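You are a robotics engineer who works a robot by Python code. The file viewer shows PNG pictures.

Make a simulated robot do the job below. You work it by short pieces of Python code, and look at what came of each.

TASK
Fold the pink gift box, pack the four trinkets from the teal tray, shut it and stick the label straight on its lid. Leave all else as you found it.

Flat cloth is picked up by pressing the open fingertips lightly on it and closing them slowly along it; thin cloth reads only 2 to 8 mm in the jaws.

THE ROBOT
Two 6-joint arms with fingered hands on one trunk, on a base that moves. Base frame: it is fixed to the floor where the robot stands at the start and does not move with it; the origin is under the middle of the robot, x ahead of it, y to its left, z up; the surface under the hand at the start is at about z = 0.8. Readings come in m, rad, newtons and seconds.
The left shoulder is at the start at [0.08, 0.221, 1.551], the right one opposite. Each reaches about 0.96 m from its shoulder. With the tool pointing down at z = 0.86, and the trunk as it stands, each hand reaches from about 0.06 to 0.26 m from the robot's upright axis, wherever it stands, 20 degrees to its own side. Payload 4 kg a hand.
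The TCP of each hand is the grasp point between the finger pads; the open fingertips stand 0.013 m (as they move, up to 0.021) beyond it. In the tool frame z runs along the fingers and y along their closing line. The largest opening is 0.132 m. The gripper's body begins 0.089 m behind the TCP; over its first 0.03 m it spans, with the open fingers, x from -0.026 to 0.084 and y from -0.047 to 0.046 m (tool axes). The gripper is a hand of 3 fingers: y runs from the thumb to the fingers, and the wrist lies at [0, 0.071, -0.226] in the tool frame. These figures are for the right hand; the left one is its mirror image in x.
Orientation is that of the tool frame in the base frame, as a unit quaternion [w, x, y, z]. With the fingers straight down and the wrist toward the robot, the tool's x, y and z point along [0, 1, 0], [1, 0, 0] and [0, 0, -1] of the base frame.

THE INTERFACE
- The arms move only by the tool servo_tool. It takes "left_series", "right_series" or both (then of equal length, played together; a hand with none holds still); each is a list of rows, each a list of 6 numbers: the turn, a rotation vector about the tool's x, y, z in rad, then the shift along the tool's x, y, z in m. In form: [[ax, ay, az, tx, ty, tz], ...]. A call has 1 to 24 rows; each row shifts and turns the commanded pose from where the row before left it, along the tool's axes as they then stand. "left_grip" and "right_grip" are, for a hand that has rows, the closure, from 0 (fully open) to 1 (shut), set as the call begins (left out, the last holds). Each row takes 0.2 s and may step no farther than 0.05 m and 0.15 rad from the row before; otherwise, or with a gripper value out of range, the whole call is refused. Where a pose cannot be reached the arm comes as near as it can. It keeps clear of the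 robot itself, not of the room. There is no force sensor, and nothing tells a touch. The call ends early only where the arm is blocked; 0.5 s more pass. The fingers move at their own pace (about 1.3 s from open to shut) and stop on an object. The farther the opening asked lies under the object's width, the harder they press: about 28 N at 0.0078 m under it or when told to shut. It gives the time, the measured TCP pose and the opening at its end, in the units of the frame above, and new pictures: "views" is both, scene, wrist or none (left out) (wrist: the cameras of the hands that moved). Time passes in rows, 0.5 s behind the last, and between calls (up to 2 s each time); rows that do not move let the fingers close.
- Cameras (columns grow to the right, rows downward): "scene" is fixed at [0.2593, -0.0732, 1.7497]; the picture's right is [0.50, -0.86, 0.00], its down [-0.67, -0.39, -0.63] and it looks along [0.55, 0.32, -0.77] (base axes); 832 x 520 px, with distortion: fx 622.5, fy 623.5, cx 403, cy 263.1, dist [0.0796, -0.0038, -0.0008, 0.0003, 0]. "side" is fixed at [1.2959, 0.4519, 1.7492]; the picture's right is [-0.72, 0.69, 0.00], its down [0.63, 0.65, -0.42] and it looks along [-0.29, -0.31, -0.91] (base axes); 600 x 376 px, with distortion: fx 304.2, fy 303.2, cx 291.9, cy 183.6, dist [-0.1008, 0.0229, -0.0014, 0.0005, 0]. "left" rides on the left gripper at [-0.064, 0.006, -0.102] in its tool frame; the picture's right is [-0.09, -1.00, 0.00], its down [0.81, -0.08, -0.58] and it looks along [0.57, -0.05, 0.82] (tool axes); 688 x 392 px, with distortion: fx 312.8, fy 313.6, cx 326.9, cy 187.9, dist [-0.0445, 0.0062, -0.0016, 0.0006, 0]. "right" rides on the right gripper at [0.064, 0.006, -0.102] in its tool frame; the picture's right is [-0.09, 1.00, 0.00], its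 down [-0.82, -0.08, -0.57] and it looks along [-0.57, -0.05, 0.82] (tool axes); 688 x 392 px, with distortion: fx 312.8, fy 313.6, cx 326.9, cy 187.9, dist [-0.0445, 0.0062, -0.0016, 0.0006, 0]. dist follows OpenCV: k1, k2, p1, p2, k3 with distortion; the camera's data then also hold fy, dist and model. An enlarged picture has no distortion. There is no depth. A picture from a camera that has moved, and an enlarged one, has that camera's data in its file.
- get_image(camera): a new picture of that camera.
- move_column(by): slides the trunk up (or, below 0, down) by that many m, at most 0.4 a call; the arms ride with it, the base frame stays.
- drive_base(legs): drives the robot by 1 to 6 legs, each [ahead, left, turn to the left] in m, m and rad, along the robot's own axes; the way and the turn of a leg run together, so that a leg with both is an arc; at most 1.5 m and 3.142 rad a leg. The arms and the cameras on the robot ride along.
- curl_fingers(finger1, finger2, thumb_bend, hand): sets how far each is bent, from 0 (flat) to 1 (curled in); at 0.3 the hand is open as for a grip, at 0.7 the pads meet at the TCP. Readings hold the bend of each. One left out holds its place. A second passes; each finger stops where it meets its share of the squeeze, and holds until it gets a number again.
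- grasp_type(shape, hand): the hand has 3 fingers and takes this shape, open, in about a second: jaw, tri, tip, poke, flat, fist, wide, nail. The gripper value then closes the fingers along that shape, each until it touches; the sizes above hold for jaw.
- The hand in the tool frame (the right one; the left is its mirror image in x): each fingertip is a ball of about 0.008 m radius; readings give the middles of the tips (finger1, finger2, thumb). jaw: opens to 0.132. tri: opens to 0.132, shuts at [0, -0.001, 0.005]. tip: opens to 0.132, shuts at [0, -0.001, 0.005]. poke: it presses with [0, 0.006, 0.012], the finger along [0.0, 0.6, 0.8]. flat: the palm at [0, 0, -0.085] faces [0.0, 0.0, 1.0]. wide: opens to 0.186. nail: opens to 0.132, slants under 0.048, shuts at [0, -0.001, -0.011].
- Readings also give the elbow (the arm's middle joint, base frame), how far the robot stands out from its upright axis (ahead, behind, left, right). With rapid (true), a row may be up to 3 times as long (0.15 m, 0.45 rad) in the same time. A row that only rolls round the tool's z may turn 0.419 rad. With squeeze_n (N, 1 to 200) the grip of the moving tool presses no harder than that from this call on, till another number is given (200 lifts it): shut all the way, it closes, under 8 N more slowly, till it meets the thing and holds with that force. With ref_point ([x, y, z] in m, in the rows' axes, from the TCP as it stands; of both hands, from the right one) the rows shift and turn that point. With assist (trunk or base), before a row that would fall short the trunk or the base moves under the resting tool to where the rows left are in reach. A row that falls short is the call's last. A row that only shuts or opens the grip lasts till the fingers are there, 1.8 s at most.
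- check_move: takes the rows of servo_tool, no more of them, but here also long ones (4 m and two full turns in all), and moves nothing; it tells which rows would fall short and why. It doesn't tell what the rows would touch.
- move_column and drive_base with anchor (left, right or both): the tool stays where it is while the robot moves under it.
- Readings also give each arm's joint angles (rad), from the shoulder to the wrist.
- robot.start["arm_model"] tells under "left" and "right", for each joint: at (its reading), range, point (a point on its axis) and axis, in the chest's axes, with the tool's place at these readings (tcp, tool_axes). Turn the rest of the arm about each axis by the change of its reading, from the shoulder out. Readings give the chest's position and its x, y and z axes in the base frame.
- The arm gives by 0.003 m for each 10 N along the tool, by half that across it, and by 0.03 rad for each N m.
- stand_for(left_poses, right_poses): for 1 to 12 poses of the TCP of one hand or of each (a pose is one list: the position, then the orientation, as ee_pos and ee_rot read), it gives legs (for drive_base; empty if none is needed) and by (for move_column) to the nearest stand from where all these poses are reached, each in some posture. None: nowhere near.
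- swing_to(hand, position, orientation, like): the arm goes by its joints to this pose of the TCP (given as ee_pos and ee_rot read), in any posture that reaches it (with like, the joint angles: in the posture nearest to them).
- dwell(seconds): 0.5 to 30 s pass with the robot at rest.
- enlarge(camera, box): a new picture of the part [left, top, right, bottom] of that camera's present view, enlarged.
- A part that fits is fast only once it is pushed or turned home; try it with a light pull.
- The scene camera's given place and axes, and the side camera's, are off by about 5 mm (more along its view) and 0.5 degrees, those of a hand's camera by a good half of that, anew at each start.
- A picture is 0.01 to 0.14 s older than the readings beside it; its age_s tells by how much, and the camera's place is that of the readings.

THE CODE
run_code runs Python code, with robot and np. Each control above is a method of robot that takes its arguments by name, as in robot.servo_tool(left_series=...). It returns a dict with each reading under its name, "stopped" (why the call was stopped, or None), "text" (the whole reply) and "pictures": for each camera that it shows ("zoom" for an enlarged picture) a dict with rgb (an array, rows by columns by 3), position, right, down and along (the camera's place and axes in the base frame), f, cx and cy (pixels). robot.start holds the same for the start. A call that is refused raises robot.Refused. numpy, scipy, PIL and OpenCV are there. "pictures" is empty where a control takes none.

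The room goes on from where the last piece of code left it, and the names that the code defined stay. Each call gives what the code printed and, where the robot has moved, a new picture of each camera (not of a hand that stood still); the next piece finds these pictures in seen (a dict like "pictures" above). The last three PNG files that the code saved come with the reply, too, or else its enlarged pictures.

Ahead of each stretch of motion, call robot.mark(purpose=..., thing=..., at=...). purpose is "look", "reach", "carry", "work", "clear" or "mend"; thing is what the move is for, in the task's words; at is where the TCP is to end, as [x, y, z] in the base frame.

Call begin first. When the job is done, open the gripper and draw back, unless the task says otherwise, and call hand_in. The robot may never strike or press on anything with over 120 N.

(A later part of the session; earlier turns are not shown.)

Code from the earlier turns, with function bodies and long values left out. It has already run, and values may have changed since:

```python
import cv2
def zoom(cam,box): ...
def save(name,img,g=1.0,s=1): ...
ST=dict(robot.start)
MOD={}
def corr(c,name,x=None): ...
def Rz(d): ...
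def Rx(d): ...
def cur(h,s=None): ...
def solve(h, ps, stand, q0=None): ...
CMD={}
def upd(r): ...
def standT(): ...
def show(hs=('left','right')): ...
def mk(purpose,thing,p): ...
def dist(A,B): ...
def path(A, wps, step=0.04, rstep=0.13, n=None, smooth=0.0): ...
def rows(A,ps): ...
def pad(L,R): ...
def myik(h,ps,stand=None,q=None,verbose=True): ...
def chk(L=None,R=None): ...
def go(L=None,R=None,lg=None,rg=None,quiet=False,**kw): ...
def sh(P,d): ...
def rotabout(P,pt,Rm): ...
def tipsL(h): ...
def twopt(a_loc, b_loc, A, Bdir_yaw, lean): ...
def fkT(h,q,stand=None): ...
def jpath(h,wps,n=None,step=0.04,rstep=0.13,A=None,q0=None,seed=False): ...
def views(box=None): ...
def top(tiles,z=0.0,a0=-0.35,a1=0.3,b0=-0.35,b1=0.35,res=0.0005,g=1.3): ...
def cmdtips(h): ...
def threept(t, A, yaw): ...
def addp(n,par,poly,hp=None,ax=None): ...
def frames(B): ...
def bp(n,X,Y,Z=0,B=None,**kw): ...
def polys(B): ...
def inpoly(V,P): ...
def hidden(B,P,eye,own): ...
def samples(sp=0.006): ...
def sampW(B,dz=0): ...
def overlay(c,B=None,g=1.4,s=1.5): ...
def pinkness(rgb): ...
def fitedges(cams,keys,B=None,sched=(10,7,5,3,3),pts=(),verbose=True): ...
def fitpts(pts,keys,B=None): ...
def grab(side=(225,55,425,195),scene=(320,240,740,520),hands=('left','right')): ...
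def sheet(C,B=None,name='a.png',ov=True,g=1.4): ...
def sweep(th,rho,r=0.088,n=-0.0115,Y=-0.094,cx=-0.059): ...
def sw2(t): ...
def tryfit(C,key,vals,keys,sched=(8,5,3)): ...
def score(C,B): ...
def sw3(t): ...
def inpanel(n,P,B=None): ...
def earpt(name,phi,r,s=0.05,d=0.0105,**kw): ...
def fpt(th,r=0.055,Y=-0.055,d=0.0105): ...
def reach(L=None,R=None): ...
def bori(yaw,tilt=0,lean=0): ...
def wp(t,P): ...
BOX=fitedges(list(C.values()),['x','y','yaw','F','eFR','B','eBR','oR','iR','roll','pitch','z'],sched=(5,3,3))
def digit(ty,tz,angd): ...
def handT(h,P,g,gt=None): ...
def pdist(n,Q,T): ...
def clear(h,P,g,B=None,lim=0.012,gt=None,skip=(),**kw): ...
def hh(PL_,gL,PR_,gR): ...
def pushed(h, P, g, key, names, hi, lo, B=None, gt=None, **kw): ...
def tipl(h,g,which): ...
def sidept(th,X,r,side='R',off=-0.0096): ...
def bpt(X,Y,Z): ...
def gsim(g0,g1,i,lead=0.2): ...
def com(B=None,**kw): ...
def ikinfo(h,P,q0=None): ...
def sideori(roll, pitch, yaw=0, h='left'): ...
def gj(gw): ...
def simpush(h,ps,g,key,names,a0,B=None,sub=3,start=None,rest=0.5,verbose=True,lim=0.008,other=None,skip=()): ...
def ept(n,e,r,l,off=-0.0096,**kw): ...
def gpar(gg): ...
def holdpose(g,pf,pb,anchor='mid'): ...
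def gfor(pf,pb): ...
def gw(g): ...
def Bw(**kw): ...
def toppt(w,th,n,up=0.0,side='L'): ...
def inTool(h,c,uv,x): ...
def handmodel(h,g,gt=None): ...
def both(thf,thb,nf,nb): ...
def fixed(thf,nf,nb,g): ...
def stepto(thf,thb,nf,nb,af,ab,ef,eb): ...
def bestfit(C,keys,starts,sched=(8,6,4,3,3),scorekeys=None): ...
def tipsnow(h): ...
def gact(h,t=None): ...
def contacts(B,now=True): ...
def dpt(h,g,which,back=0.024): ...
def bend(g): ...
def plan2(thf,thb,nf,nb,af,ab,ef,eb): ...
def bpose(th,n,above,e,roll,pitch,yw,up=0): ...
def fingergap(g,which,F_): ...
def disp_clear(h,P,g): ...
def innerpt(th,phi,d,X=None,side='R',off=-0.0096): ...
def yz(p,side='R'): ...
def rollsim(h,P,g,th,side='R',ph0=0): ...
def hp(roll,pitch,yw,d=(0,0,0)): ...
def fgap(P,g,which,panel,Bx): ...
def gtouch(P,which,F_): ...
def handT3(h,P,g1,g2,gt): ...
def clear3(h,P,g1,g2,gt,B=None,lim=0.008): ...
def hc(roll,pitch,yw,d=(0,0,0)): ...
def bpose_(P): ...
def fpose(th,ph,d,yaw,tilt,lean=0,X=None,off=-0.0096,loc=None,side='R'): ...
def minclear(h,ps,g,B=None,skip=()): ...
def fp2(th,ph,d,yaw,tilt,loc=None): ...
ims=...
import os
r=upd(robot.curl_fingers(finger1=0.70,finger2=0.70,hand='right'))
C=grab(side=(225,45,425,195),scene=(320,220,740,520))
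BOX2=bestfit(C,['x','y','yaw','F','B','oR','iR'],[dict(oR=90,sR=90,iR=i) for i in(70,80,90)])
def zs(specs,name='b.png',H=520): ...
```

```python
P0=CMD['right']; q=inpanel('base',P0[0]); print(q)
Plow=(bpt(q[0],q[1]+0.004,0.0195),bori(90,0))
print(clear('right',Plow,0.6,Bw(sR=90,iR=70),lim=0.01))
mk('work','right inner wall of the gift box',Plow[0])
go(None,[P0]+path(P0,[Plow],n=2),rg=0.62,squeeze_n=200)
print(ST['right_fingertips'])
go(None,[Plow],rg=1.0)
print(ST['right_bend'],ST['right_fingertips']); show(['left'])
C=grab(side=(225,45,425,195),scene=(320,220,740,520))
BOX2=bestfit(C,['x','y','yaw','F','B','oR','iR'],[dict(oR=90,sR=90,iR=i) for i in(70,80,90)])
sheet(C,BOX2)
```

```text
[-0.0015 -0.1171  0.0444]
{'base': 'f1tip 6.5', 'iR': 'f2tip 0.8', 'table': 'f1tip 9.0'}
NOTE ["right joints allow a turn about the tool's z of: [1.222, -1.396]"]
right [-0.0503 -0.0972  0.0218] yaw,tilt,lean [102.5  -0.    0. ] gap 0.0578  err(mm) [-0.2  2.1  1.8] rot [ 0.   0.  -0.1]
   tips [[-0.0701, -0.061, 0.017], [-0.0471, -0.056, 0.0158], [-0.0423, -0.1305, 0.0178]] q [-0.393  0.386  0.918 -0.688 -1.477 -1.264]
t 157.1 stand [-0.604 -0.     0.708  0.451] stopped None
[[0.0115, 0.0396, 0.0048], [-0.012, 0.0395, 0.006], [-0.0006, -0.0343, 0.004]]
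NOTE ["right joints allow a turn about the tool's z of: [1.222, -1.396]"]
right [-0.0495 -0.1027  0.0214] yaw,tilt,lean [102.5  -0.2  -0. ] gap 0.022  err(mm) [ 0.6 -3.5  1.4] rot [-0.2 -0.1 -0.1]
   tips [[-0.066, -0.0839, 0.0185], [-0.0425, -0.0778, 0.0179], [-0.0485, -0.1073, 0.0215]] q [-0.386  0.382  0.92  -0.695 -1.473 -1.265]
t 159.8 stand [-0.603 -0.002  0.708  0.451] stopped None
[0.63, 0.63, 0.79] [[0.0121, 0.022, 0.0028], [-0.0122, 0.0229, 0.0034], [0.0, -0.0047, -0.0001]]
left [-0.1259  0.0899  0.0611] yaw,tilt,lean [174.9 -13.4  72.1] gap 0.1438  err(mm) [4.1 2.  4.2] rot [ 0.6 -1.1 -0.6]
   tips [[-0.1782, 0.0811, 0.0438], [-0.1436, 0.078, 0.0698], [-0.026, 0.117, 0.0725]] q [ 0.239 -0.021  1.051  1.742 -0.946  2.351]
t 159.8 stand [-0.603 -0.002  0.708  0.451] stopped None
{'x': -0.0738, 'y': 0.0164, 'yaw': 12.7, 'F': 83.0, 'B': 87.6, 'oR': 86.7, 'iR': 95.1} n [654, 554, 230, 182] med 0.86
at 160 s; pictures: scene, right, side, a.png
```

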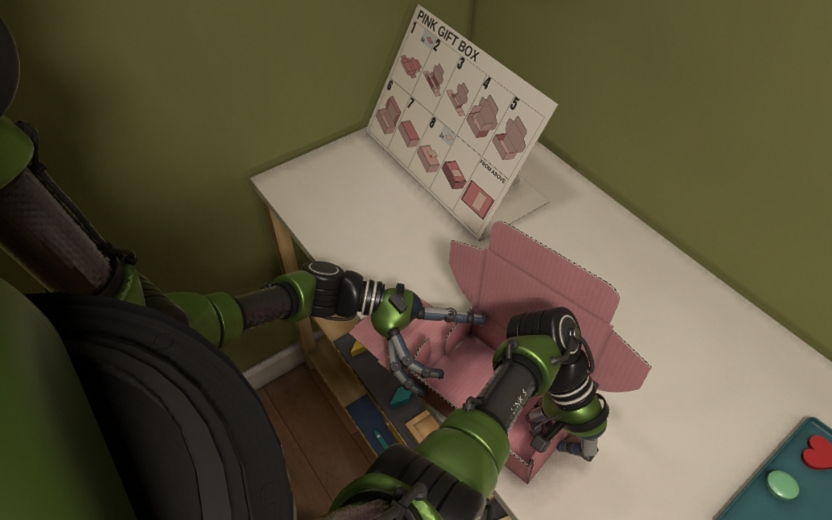

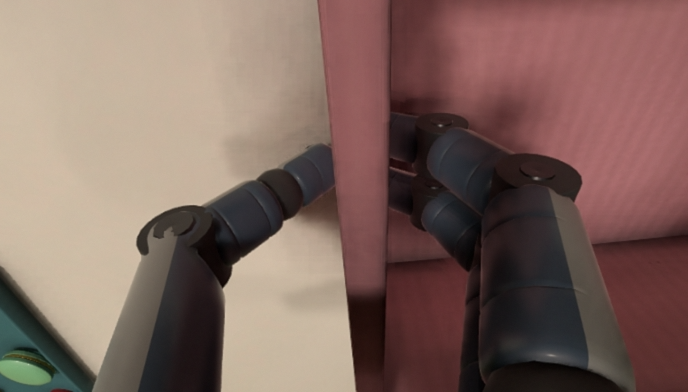

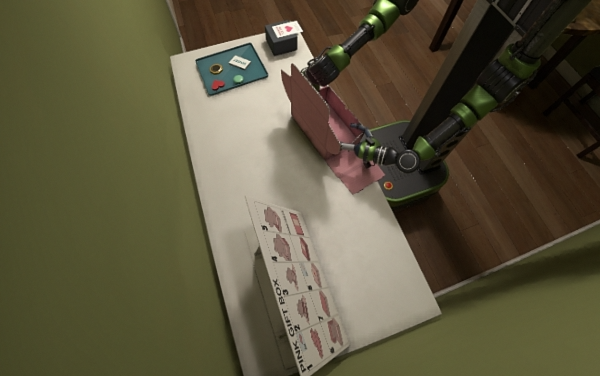

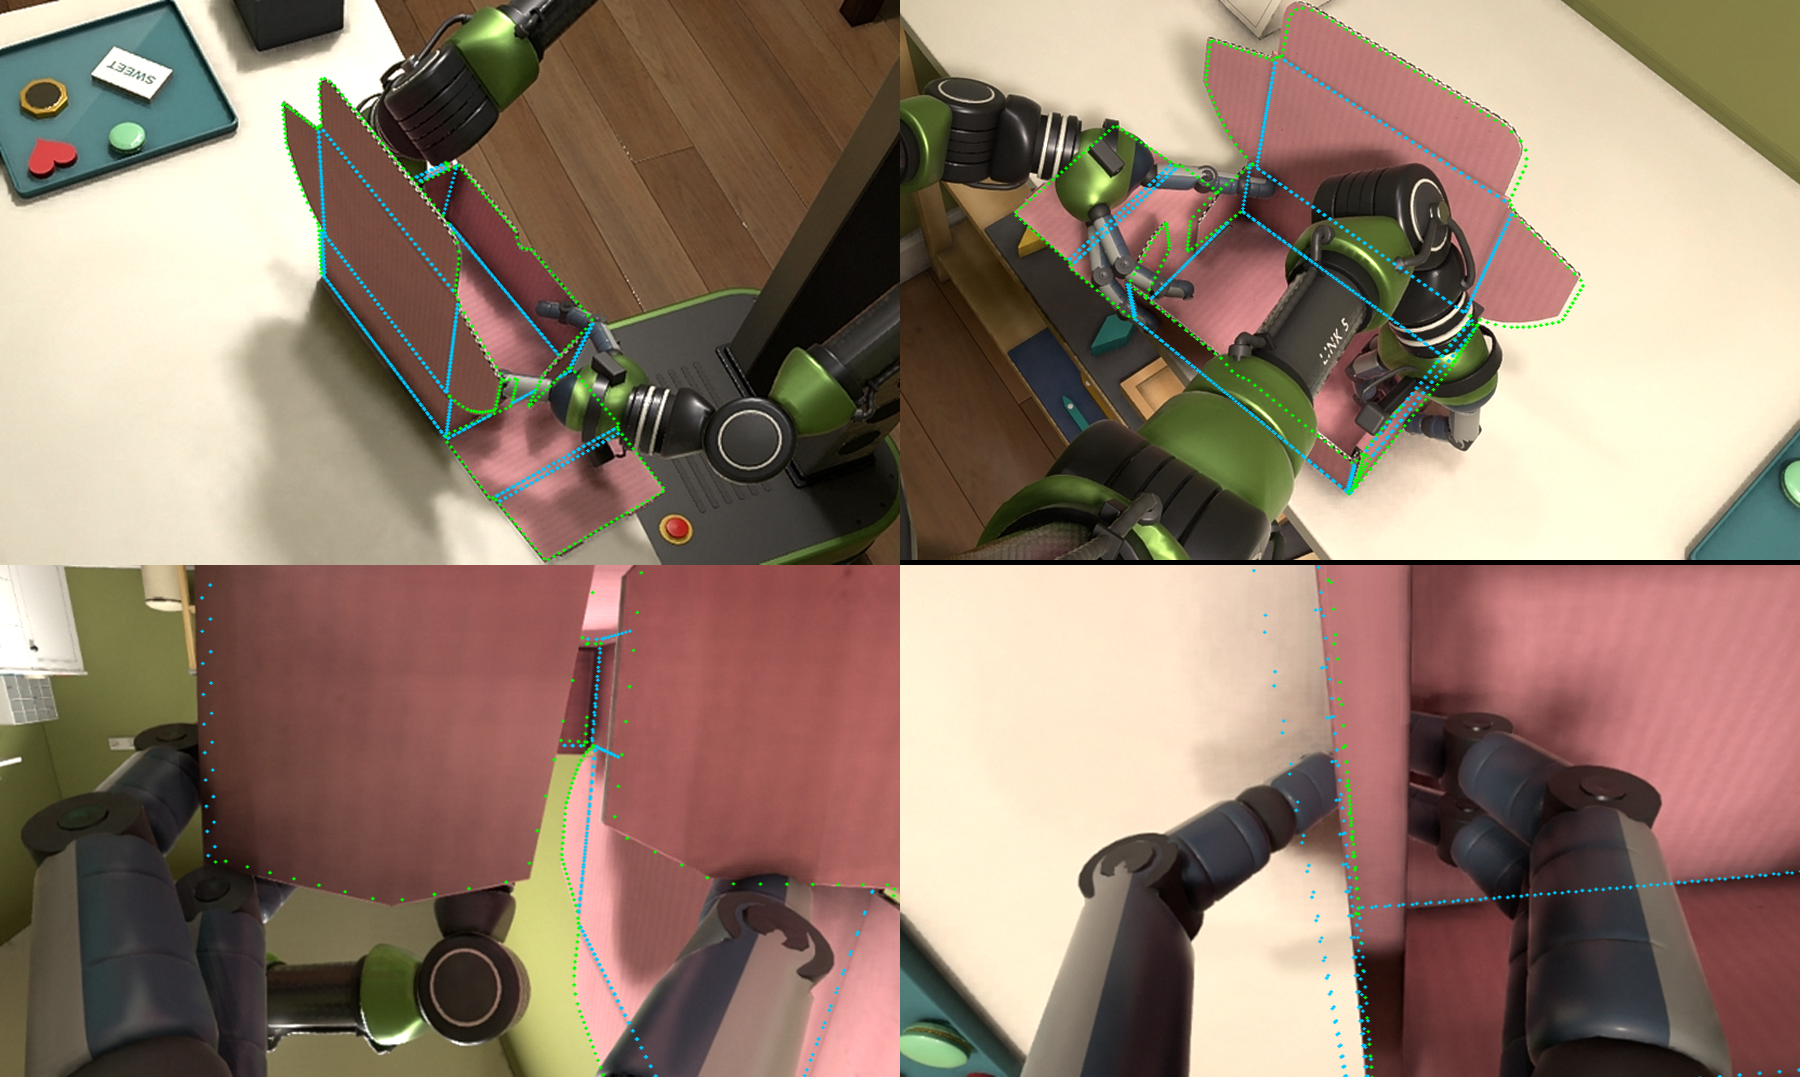

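```python
BOX2=bestfit(C,['x','y','z','yaw','roll','pitch','F','B','oR','oL','eFL','eBL'],[dict(oR=90,sR=90,iR=88,y=0.016,roll=ro,z=0.0005+abs(ro)*0.002) for ro in(0,-1.5,-3)])
sheet(C,BOX2)
Z=zs([('left',(420,30,490,80),2.2),('scene',(500,430,560,480),1.6),('side',(318,76,342,104),1.8),('right',(330,60,450,200),2.2)])
```

```text
{'x': -0.0737, 'y': 0.0168, 'z': 0.0012, 'yaw': 12.7, 'roll': -1.2, 'pitch': 0.1, 'F': 83.9, 'B': 87.5, 'oR': 90.0, 'oL': 1.2, 'eFL': 74.8, 'eBL': 92.0} n [672, 547, 232, 119] med 0.72
at 160 s; pictures: a.png, b.png
```

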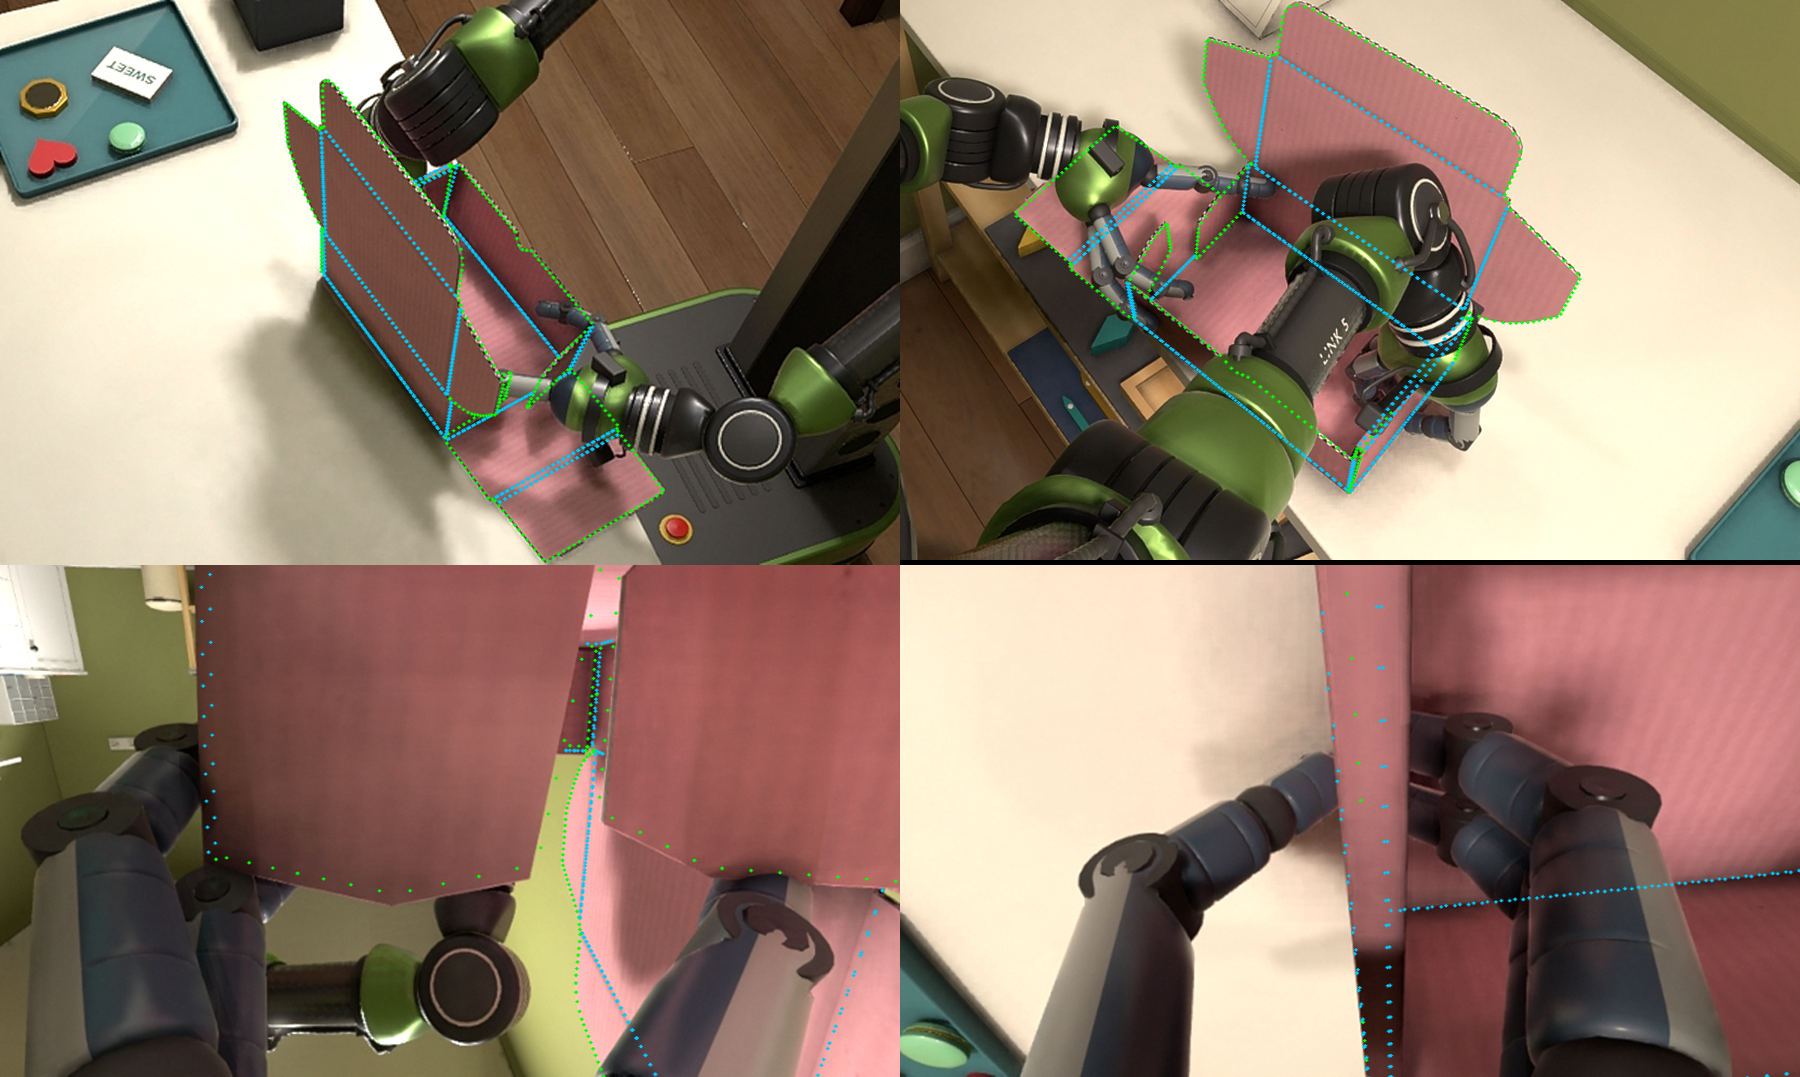

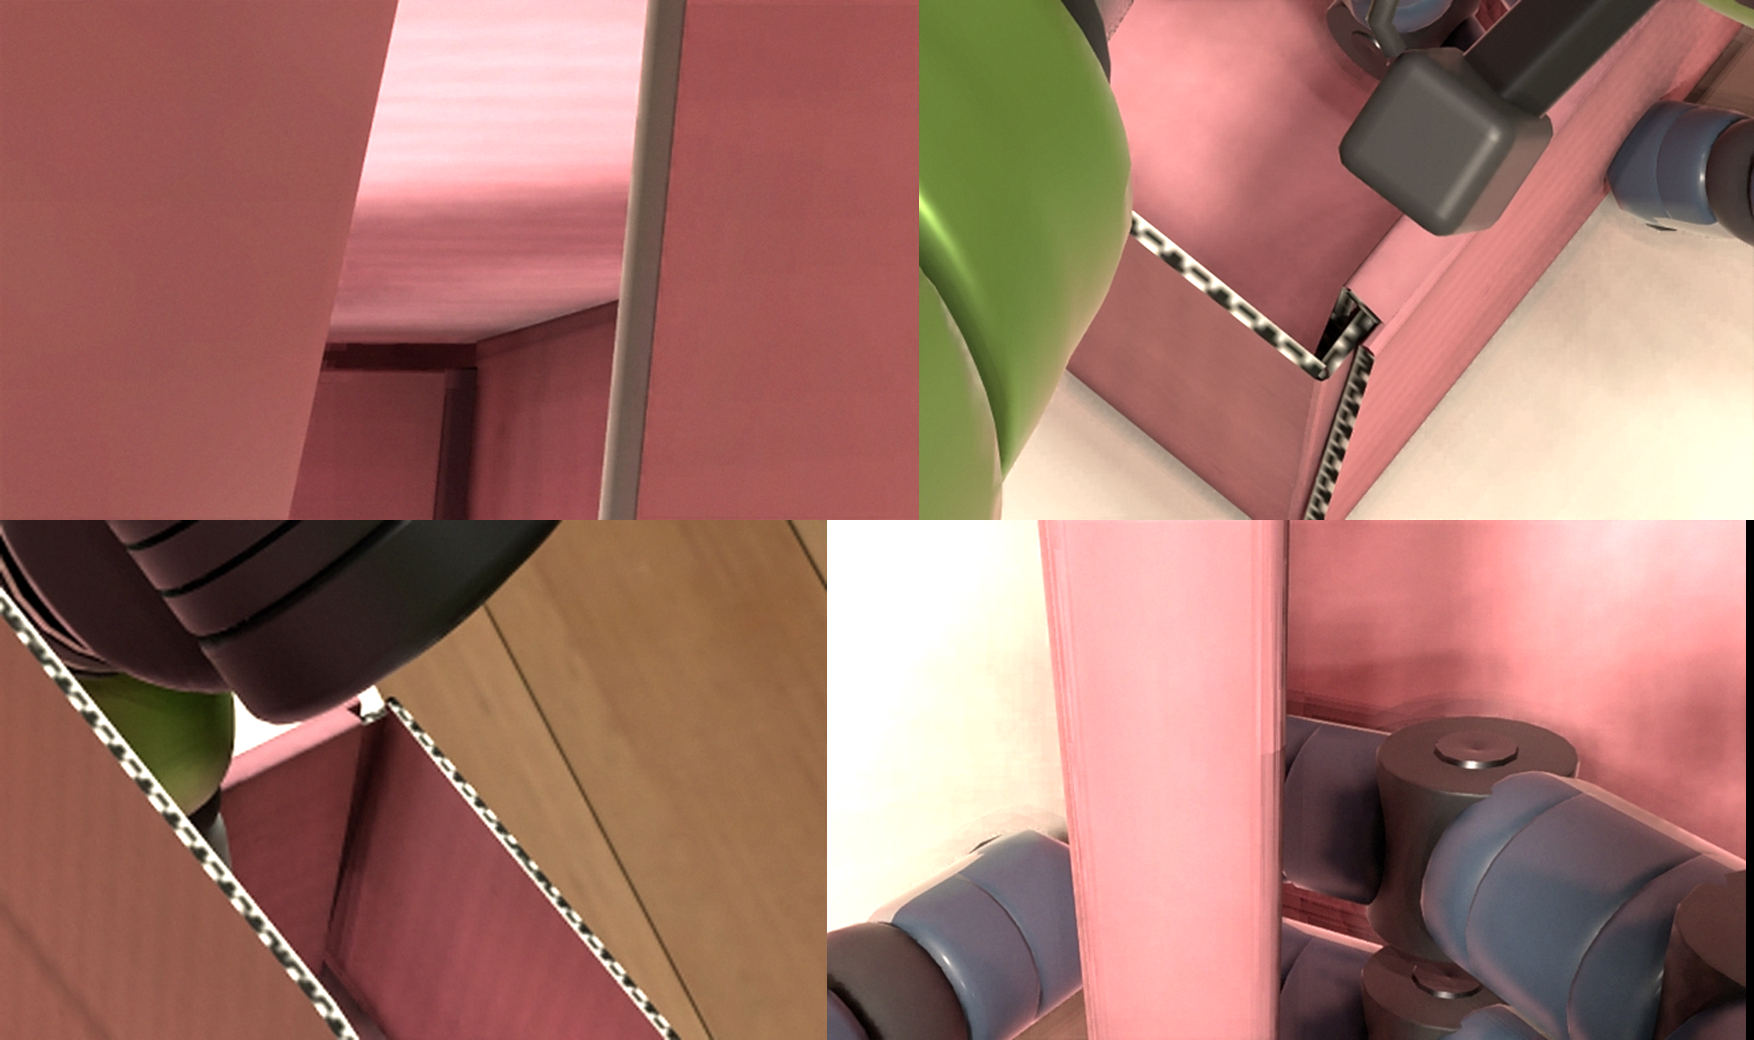

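```python
BOX.update(BOX2)
P0=CMD['right']; pin=cur('right')[0]+cur('right')[1]@np.array([0,0.009,0.002])
P1=sh(P0,Rz(BOX['yaw'])@np.array([0,-0.003,-0.006]))
P2=rotabout(sh(P0,Rz(BOX['yaw'])@np.array([0,-0.003,-0.010])),pin-[0,0,0.008],Rz(BOX['yaw'])@Rx(-7)@Rz(-BOX['yaw']))
print(bpose_(P2))
mk('work','tabs of the right inner wall',P2[0])
r=go(None,[P1]+path(P1,[P2],n=2))
print(r['text'][:200]); print(ST['right_bend'],ST['right_fingertips']); show(['left'])
C=grab(side=(225,45,425,195),scene=(320,220,740,520))
BOX2=bestfit(C,['x','y','z','yaw','roll','pitch','F','B','oR','oL','eFL','eBL'],[dict(roll=0,z=0.0005,oL=0)])
Z=zs([('left',(420,30,490,80),2.2),('scene',(500,430,560,480),1.6),('side',(318,76,342,104),1.8),('right',(330,60,450,200),2.2)])
```

```text
([-0.0024, -0.1217, 0.0074], [89.9, -7.0, -0.0])
NOTE ["right joints allow a turn about the tool's z of: [0.524, -1.571]"]
right [-0.0495 -0.1041  0.0177] yaw,tilt,lean [102.5  -6.8  -0.4] gap 0.0147  err(mm) [-0.1 -1.8  6.7] rot [ 0.3 -0.3 -0.1]
   tips [[-0.0658, -0.0882, 0.0131], [-0.0426, -0.0823, 0.0124], [-0.0496, -0.1049, 0.0172]] q [-0.433  0.433  0.796 -0.796 -1.487 -1.171]
t 161.2 stand [-0.606 -0.001  0.708  0.451] stopped None
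t: 161.2
left_ee_pos: [0.7282, 0.1388, 0.8642]
left_ee_rot: [-0.461, -0.46, 0.661, -0.373]
left_finger_gap: 0.1434
left_shape: fingers
left_bend: [0.42, 0.64, 0.08]
left_fingertips: [[-0.0123, 0.0541,
[0.64, 0.64, 0.74] [[0.0125, 0.0194, 0.0022], [-0.0114, 0.0203, 0.003], [0.0003, -0.0007, 0.0006]]
left [-0.1263  0.0894  0.0609] yaw,tilt,lean [175.  -13.1  72.3] gap 0.1434  err(mm) [3.7 1.5 4. ] rot [ 0.4 -1.  -0.9]
   tips [[-0.1786, 0.0807, 0.0438], [-0.1425, 0.0782, 0.0698], [-0.0276, 0.1158, 0.0722]] q [ 0.236 -0.014  1.042  1.744 -0.944  2.349]
t 161.2 stand [-0.606 -0.001  0.708  0.451] stopped None
{'x': -0.0743, 'y': 0.0187, 'z': -0.0014, 'yaw': 12.7, 'roll': -0.1, 'pitch': 0.5, 'F': 83.6, 'B': 87.6, 'oR': 89.9, 'oL': 1.8, 'eFL': 75.2, 'eBL': 94.1} n [676, 575, 215, 144] med 0.7
at 161 s; pictures: scene, right, side, b.png
```

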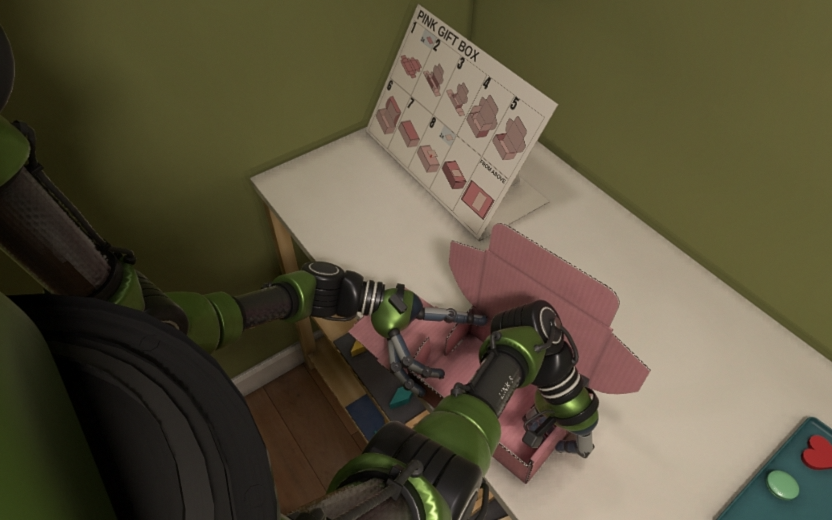

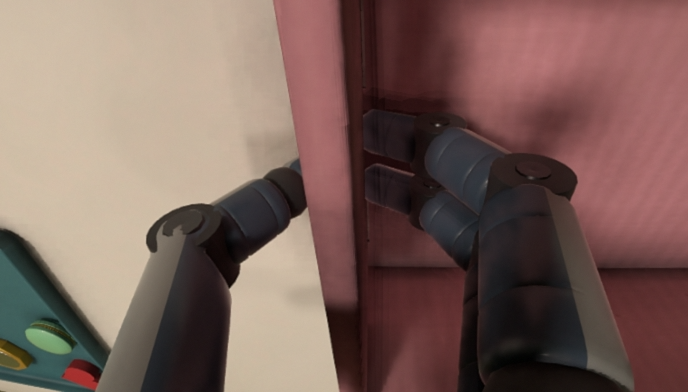

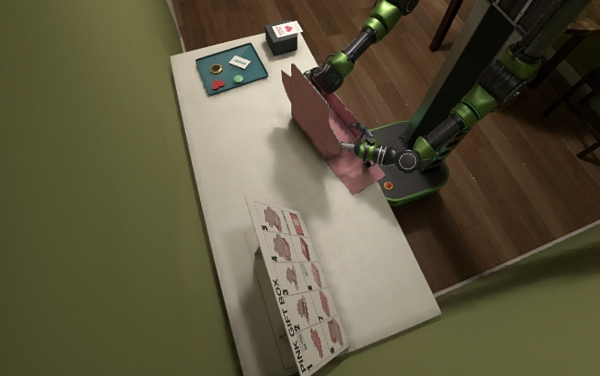

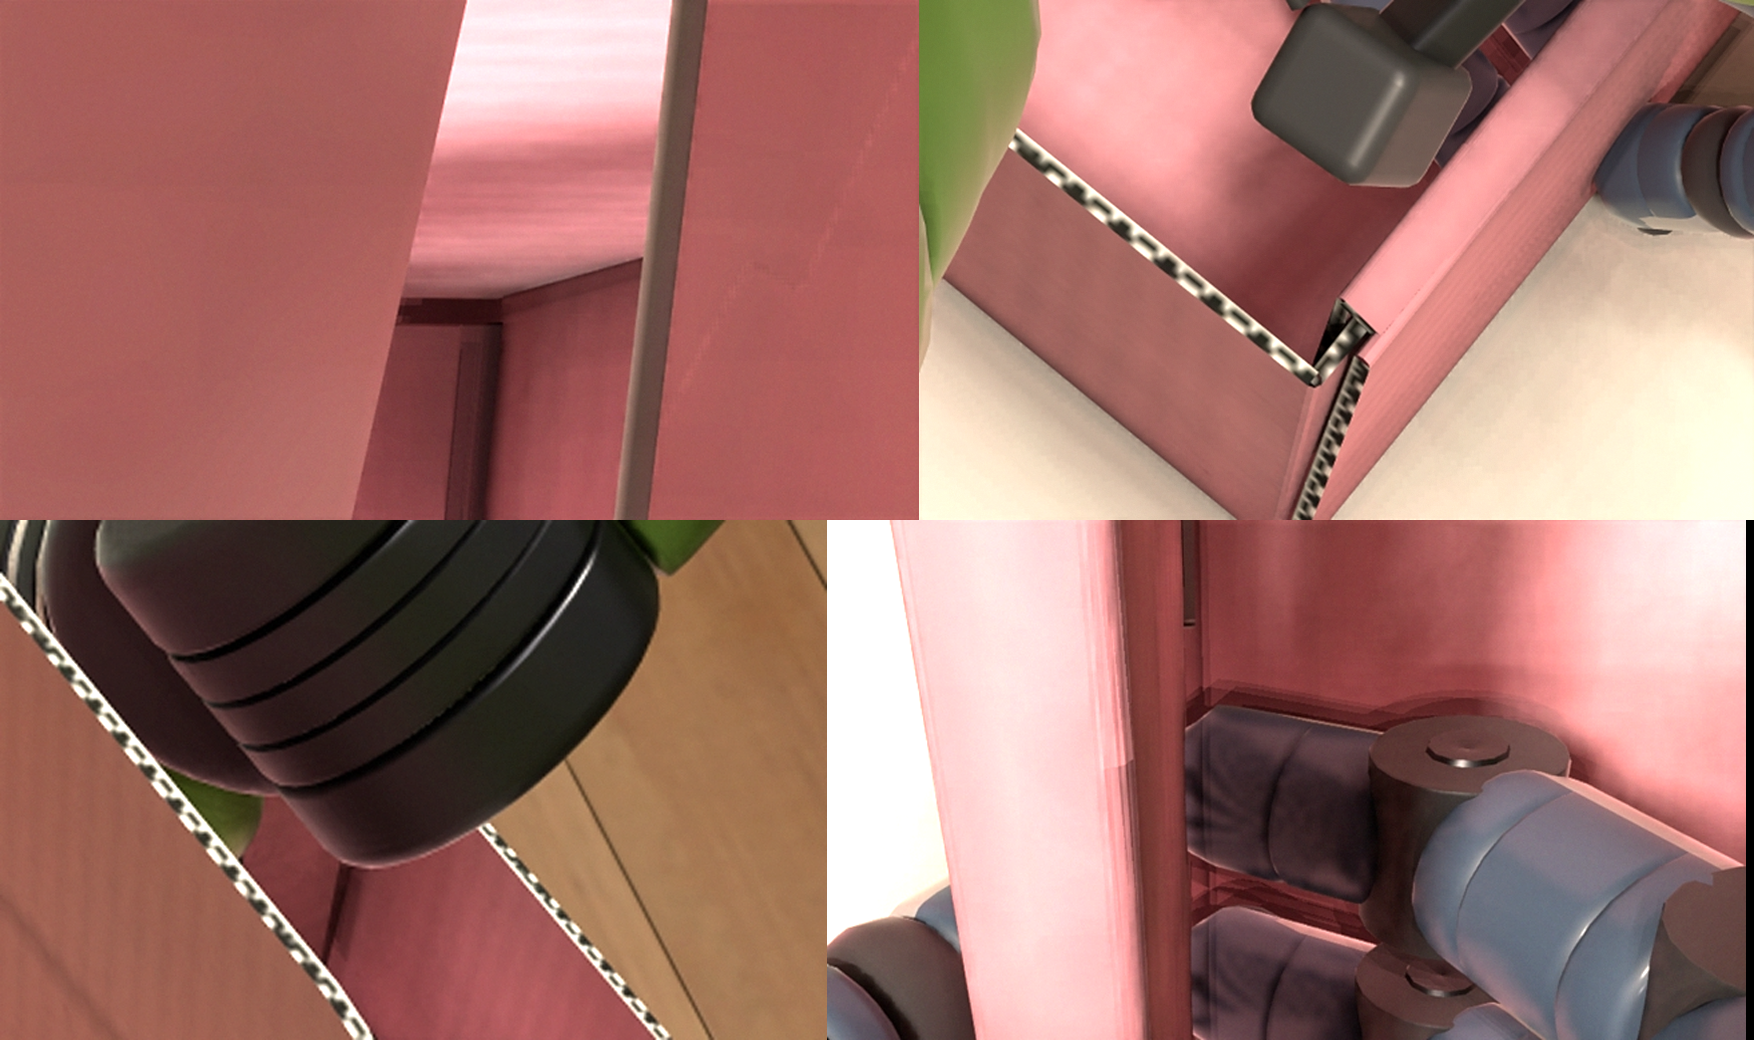

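```python
BOX.update(BOX2); BOX.update(z=0.0005,pitch=0,roll=0,oL=0)
Z=zs([('left',(444,52,474,72),3.2),('right',(345,0,400,90),3.5),('right',(345,195,400,285),3.5),('right',(280,290,400,392),2.5)])
print(r['text'])
```

```text
t: 161.2
left_ee_pos: [0.7282, 0.1388, 0.8642]
left_ee_rot: [-0.461, -0.46, 0.661, -0.373]
left_finger_gap: 0.1434
left_shape: fingers
left_bend: [0.42, 0.64, 0.08]
left_fingertips: [[-0.0123, 0.0541, 0.0057], [0.0123, 0.0169, 0.0056], [0.0001, -0.1018, -0.0141]]
left_joint angles: [0.236, -0.014, 0.0, 1.042, 1.744, -0.944, 2.349]
left_elbow: [0.4538, 0.4217, 1.1319]
right_ee_pos: [0.7165, -0.069, 0.821]
right_ee_rot: [-0.003, 0.108, 0.992, -0.059]
right_finger_gap: 0.0147
right_shape: jaw
right_bend: [0.64, 0.64, 0.74]
right_fingertips: [[0.0125, 0.0194, 0.0022], [-0.0114, 0.0203, 0.003], [0.0003, -0.0007, 0.0006]]
right_joint angles: [-0.433, 0.433, 0.0, 0.796, -0.796, -1.487, -1.171]
right_elbow: [0.4276, 0.0241, 1.184]
right joints allow a turn about the tool's z of: [0.524, -1.571]
trunk travel left (down, up): [-0.763, 0.077]
robot x, y, heading: [0.2566, 0.2616, -0.426]
stands out: [0.6, 0.29, 0.356, 0.316]
chest position: [0.2554, 0.2586, 1.5109]
chest axes: [[0.9096, -0.4156, 0.0007], [0.4156, 0.9096, -0.0001], [-0.0006, 0.0004, 1.0]]
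at 161 s; pictures: b.png
```

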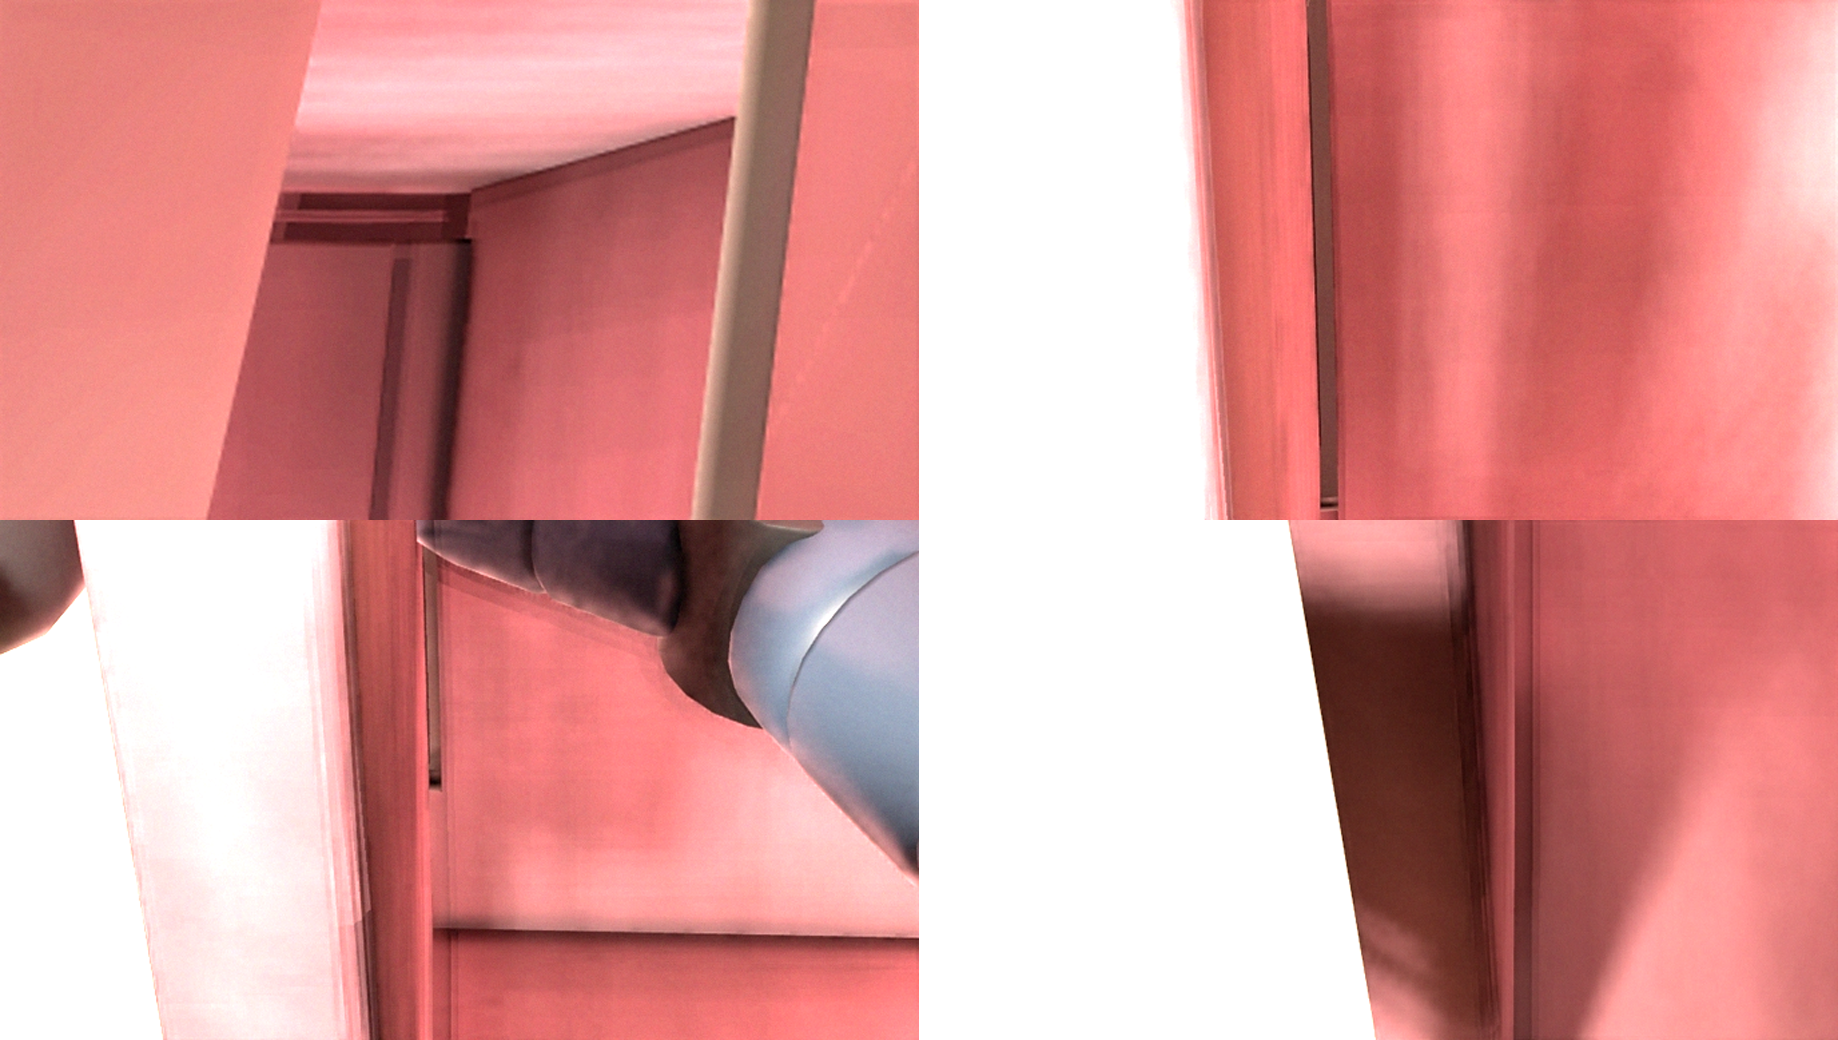

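```python
P0=CMD['right']; P1=sh(P0,(0,0,0.006))
mk('work','tabs of the right inner wall',P1[0])
r=go(None,[P1,P1],rg=0.66)
print(ST['right_bend'],ST['right_fingertips']); show(['left'])
C=grab(side=(225,45,425,195),scene=(320,220,740,520))
BOX2=bestfit(C,['x','y','yaw','F','B','oR','iR','eFL','eBL'],[dict(iR=i) for i in(80,90)])
Z=zs([('left',(444,52,474,72),3.2),('scene',(500,430,560,480),1.6),('right',(345,0,400,90),3.5),('right',(345,195,400,285),3.5)])
```

```text
NOTE ["right joints allow a turn about the tool's z of: [0.698, -1.571]"]
right [-0.0505 -0.1007  0.0189] yaw,tilt,lean [102.6  -7.1  -0.3] gap 0.0473  err(mm) [-1.1  1.6  1.9] rot [-0.1 -0.3  0. ]
   tips [[-0.0689, -0.0728, 0.0097], [-0.0466, -0.0655, 0.0096], [-0.0443, -0.1281, 0.0191]] q [-0.44   0.424  0.813 -0.798 -1.499 -1.171]
t 162.3 stand [-0.605 -0.001  0.707  0.565] stopped None
[0.55, 0.54, 0.57] [[0.0119, 0.0321, 0.0052], [-0.0114, 0.0344, 0.0051], [-0.0001, -0.0279, 0.0033]]
left [-0.1258  0.0895  0.0608] yaw,tilt,lean [174.9 -13.4  72.1] gap 0.1433  err(mm) [4.1 1.6 3.9] rot [ 0.6 -1.1 -0.6]
   tips [[-0.1781, 0.0807, 0.0435], [-0.1435, 0.0774, 0.0692], [-0.0271, 0.1152, 0.0724]] q [ 0.234 -0.021  1.051  1.744 -0.941  2.351]
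t 162.3 stand [-0.605 -0.001  0.707  0.565] stopped None
{'x': -0.0737, 'y': 0.0195, 'yaw': 12.7, 'F': 84.2, 'B': 88.3, 'oR': 89.6, 'iR': 82.8, 'eFL': 75.6, 'eBL': 94.5} n [658, 595, 210, 134] med 0.75
at 162 s; pictures: scene, right, side, b.png
```

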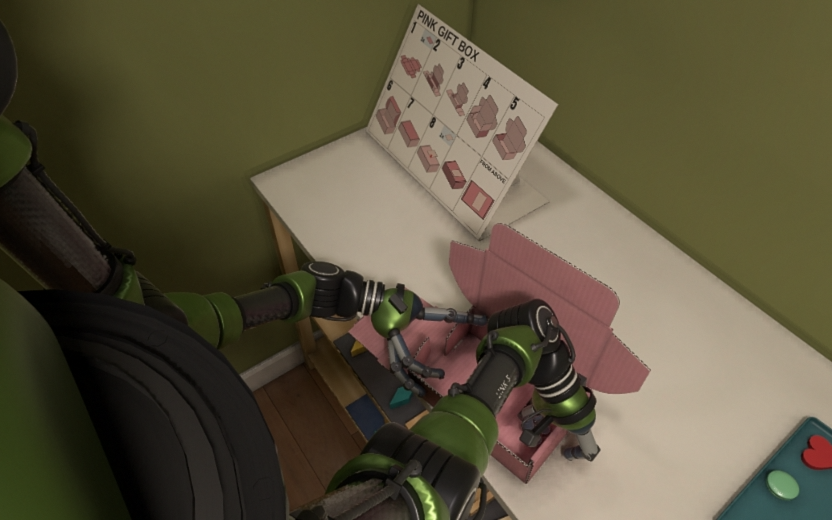

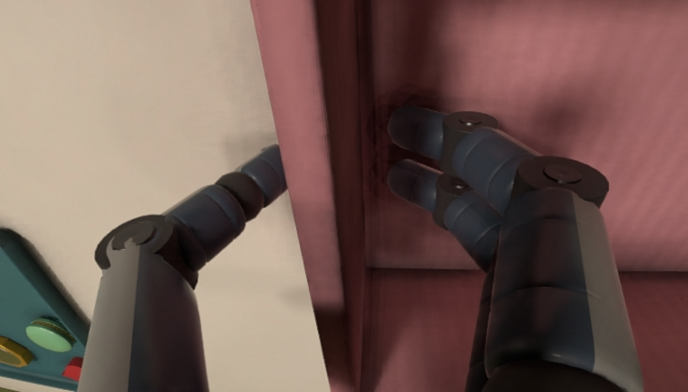

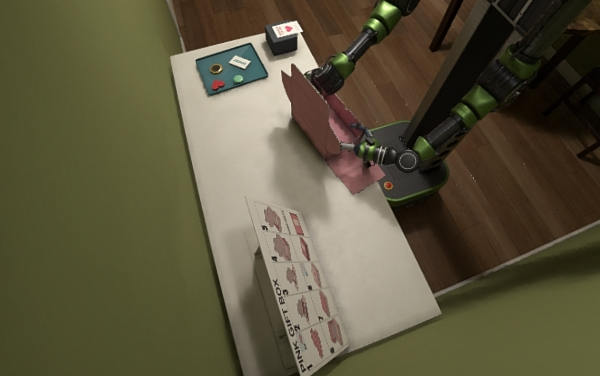

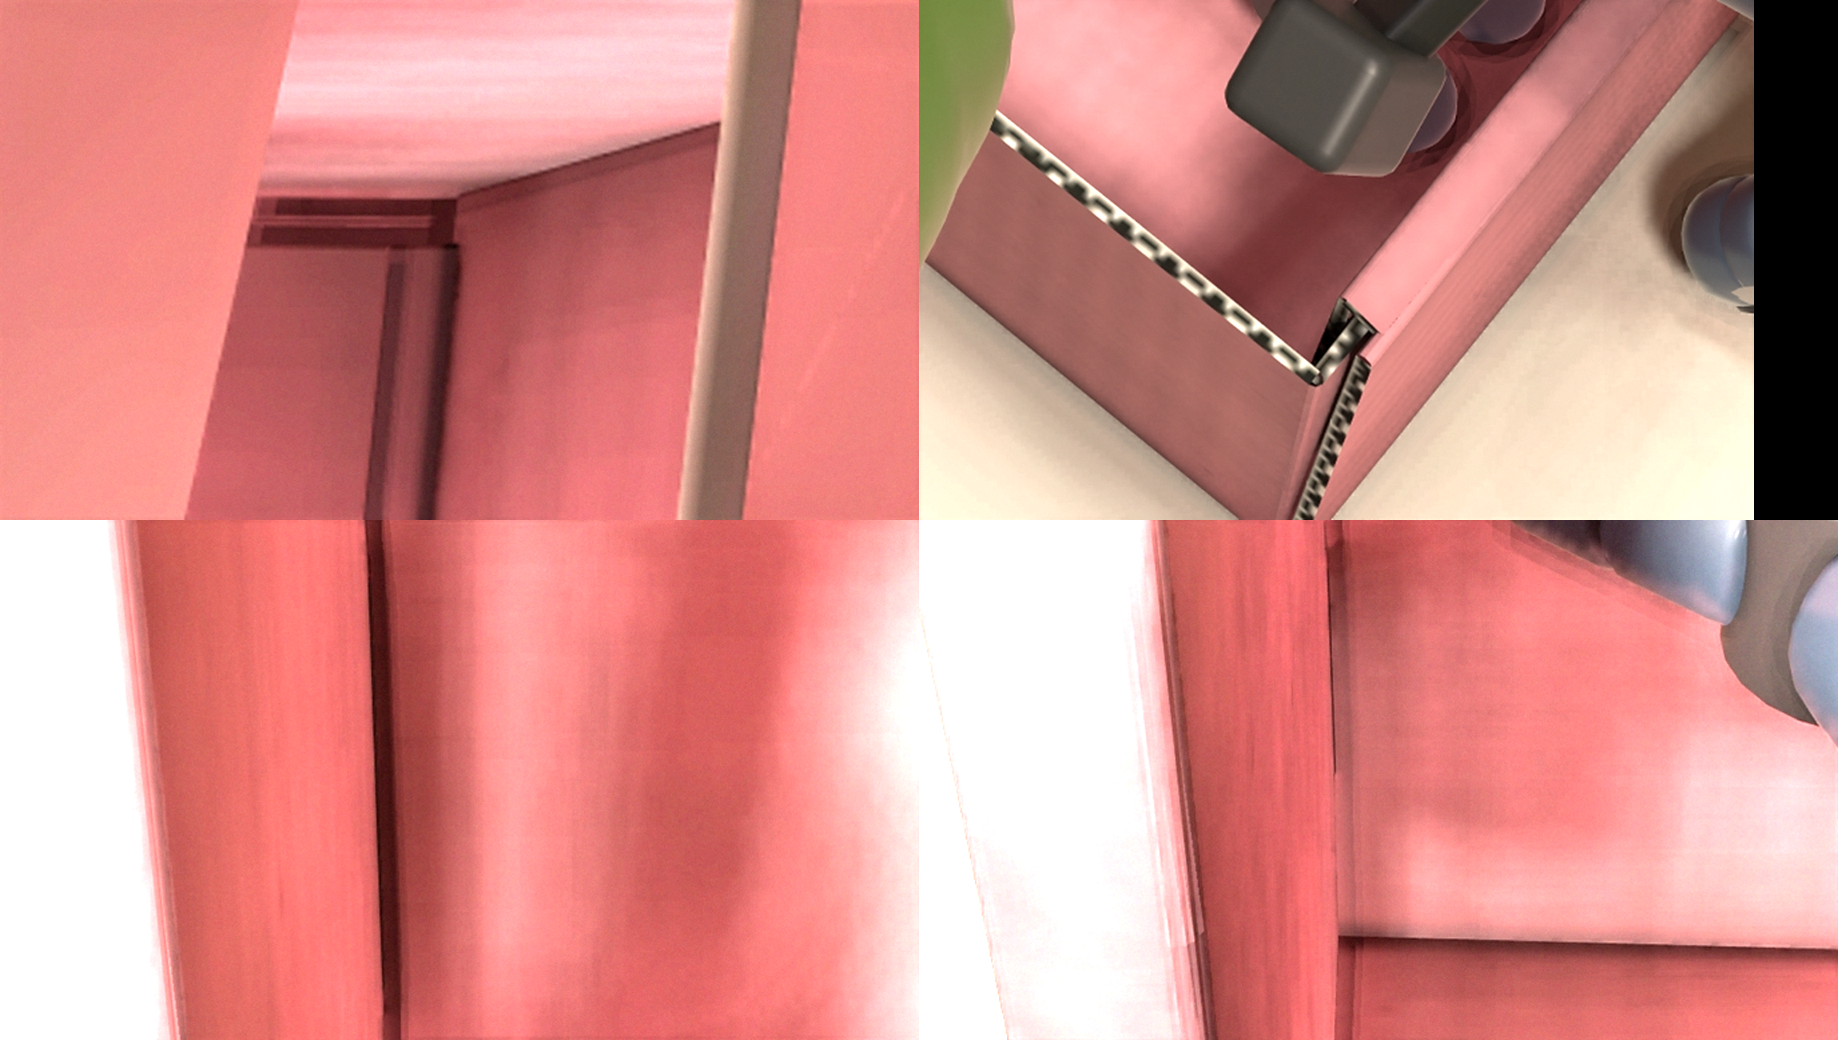

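```python
BOX.update(BOX2); BOX.update(iR=88,sR=90,oR=90)
st=standT(); print(MOD['left']['rng'].T)
def allsol(h,P,st=None):
    st=st or standT(); out=[]
    for r4 in(-2,-1,0,1,2):
        for r5 in(-1.2,1.0):
            for r6 in(-2,0,2):
                q,e,m=solve(h,P,st,np.array([0,0.4,0.9,r4,r5,r6]))
                if e<1e-3 and not any(np.abs(q-x).max()<0.05 for x in out): out.append(q)
    return [np.round(x,2).tolist() for x in out]
for nm,P in (('under',(bpt(-0.058,0.25,-0.03),bori(-45,80))),('under2',(bpt(-0.058,0.25,-0.03),bori(-65,80))),('45',(bpt(-0.04,0.23,0.08),bori(-65,70))),('up',(bpt(-0.012,0.16,0.104),bori(-80,60))),('mid',(bpt(-0.012,0.095,0.08),bori(-90,25))),('end',(bpt(-0.012,0.1145,0.02),bori(-90,0))),
             ('side under',(bpt(-0.06,0.25,-0.025),sideori(90,15,20))),('side 45',(bpt(-0.05,0.23,0.08),sideori(45,25,20))),('thumb in',(bpt(-0.025,0.1145,0.02),bori(90,0))),('thumb in 60',(bpt(-0.025,0.16,0.104),bori(90,-60)))):
    print(nm,allsol('left',P))
for roll in (90,75,60,45,30,15,0):
    print(roll,[allsol('left',(bpt(-0.05,0.25,0.12),sideori(roll,p,y))) for p,y in((25,25),(45,25))])
```

```text
[[-1.8675 -1.1519  0.0349 -2.8623 -2.0071 -3.002 ]
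 [ 1.8675  2.1642  2.5656  2.8623  2.0071  3.002 ]]
under [[0.7, -0.14, 1.0, 0.93, -0.87, -1.9], [0.7, -0.14, 1.0, -2.21, 0.87, 1.24]]
under2 [[0.73, 0.07, 0.77, 0.81, -1.08, -2.14], [0.73, 0.07, 0.77, -2.33, 1.08, 1.0]]
45 [[0.57, -0.17, 1.53, 0.53, -1.35, -1.6], [0.57, -0.17, 1.53, -2.61, 1.35, 1.54]]
up [[0.27, -0.04, 1.57, 0.35, -1.49, -1.48], [0.27, -0.04, 1.57, -2.79, 1.49, 1.66]]
mid [[-0.2, 0.12, 1.49, -0.24, -1.71, -1.18]]
end [[-0.36, 0.28, 1.07, -0.58, -1.75, -0.98], [-0.36, 0.28, 1.07, 2.56, 1.75, 2.16]]
side under [[0.8, 0.13, 0.45, -1.28, 1.15, -1.18], [0.8, 0.13, 0.45, 1.86, -1.15, 1.97]]
side 45 [[0.57, -0.28, 1.62, 0.69, -0.92, -2.39], [0.57, -0.28, 1.62, -2.45, 0.92, 0.75]]
thumb in [[-0.07, 0.06, 1.36, 0.7, -1.27, 1.69], [-0.07, 0.06, 1.36, -2.44, 1.27, -1.45]]
thumb in 60 [[0.46, 0.17, 0.93, -1.52, 1.87, -2.01], [0.46, 0.17, 0.93, 1.62, -1.87, 1.13]]
90 [[[0.71, -0.34, 1.65, -1.78, 0.85, -0.36], [0.71, -0.35, 1.65, 1.36, -0.85, 2.79]], [[0.51, -0.39, 1.88, -2.39, 0.72, 0.05]]]
75 [[[0.68, -0.35, 1.71, -2.05, 0.81, 0.08]], [[0.46, -0.38, 1.91, 0.45, -0.77, -2.61], [0.46, -0.38, 1.91, -2.7, 0.77, 0.53]]]
60 [[[0.65, -0.35, 1.75, 0.82, -0.86, -2.64], [0.65, -0.35, 1.75, -2.32, 0.86, 0.5]], [[0.42, -0.36, 1.93, 0.23, -0.91, -2.23]]]
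45 [[[0.62, -0.33, 1.78, 0.63, -0.98, -2.28], [0.62, -0.33, 1.78, -2.51, 0.99, 0.86]], [[0.39, -0.33, 1.94, 0.11, -1.09, -1.93]]]
30 [[[0.6, -0.3, 1.78, 0.51, -1.15, -1.99], [0.6, -0.3, 1.78, -2.63, 1.15, 1.15]], [[0.37, -0.29, 1.93, 0.06, -1.29, -1.69]]]
15 [[[0.6, -0.25, 1.77, 0.45, -1.33, -1.75], [0.6, -0.25, 1.77, -2.69, 1.33, 1.39]], [[0.37, -0.24, 1.9, 0.05, -1.48, -1.49]]]
0 [[[0.6, -0.21, 1.73, 0.44, -1.51, -1.54], [0.6, -0.21, 1.73, -2.71, 1.51, 1.6]], [[0.38, -0.19, 1.86, 0.08, -1.65, -1.3]]]
at 162 s; pictures: none, as the robot has not moved
```

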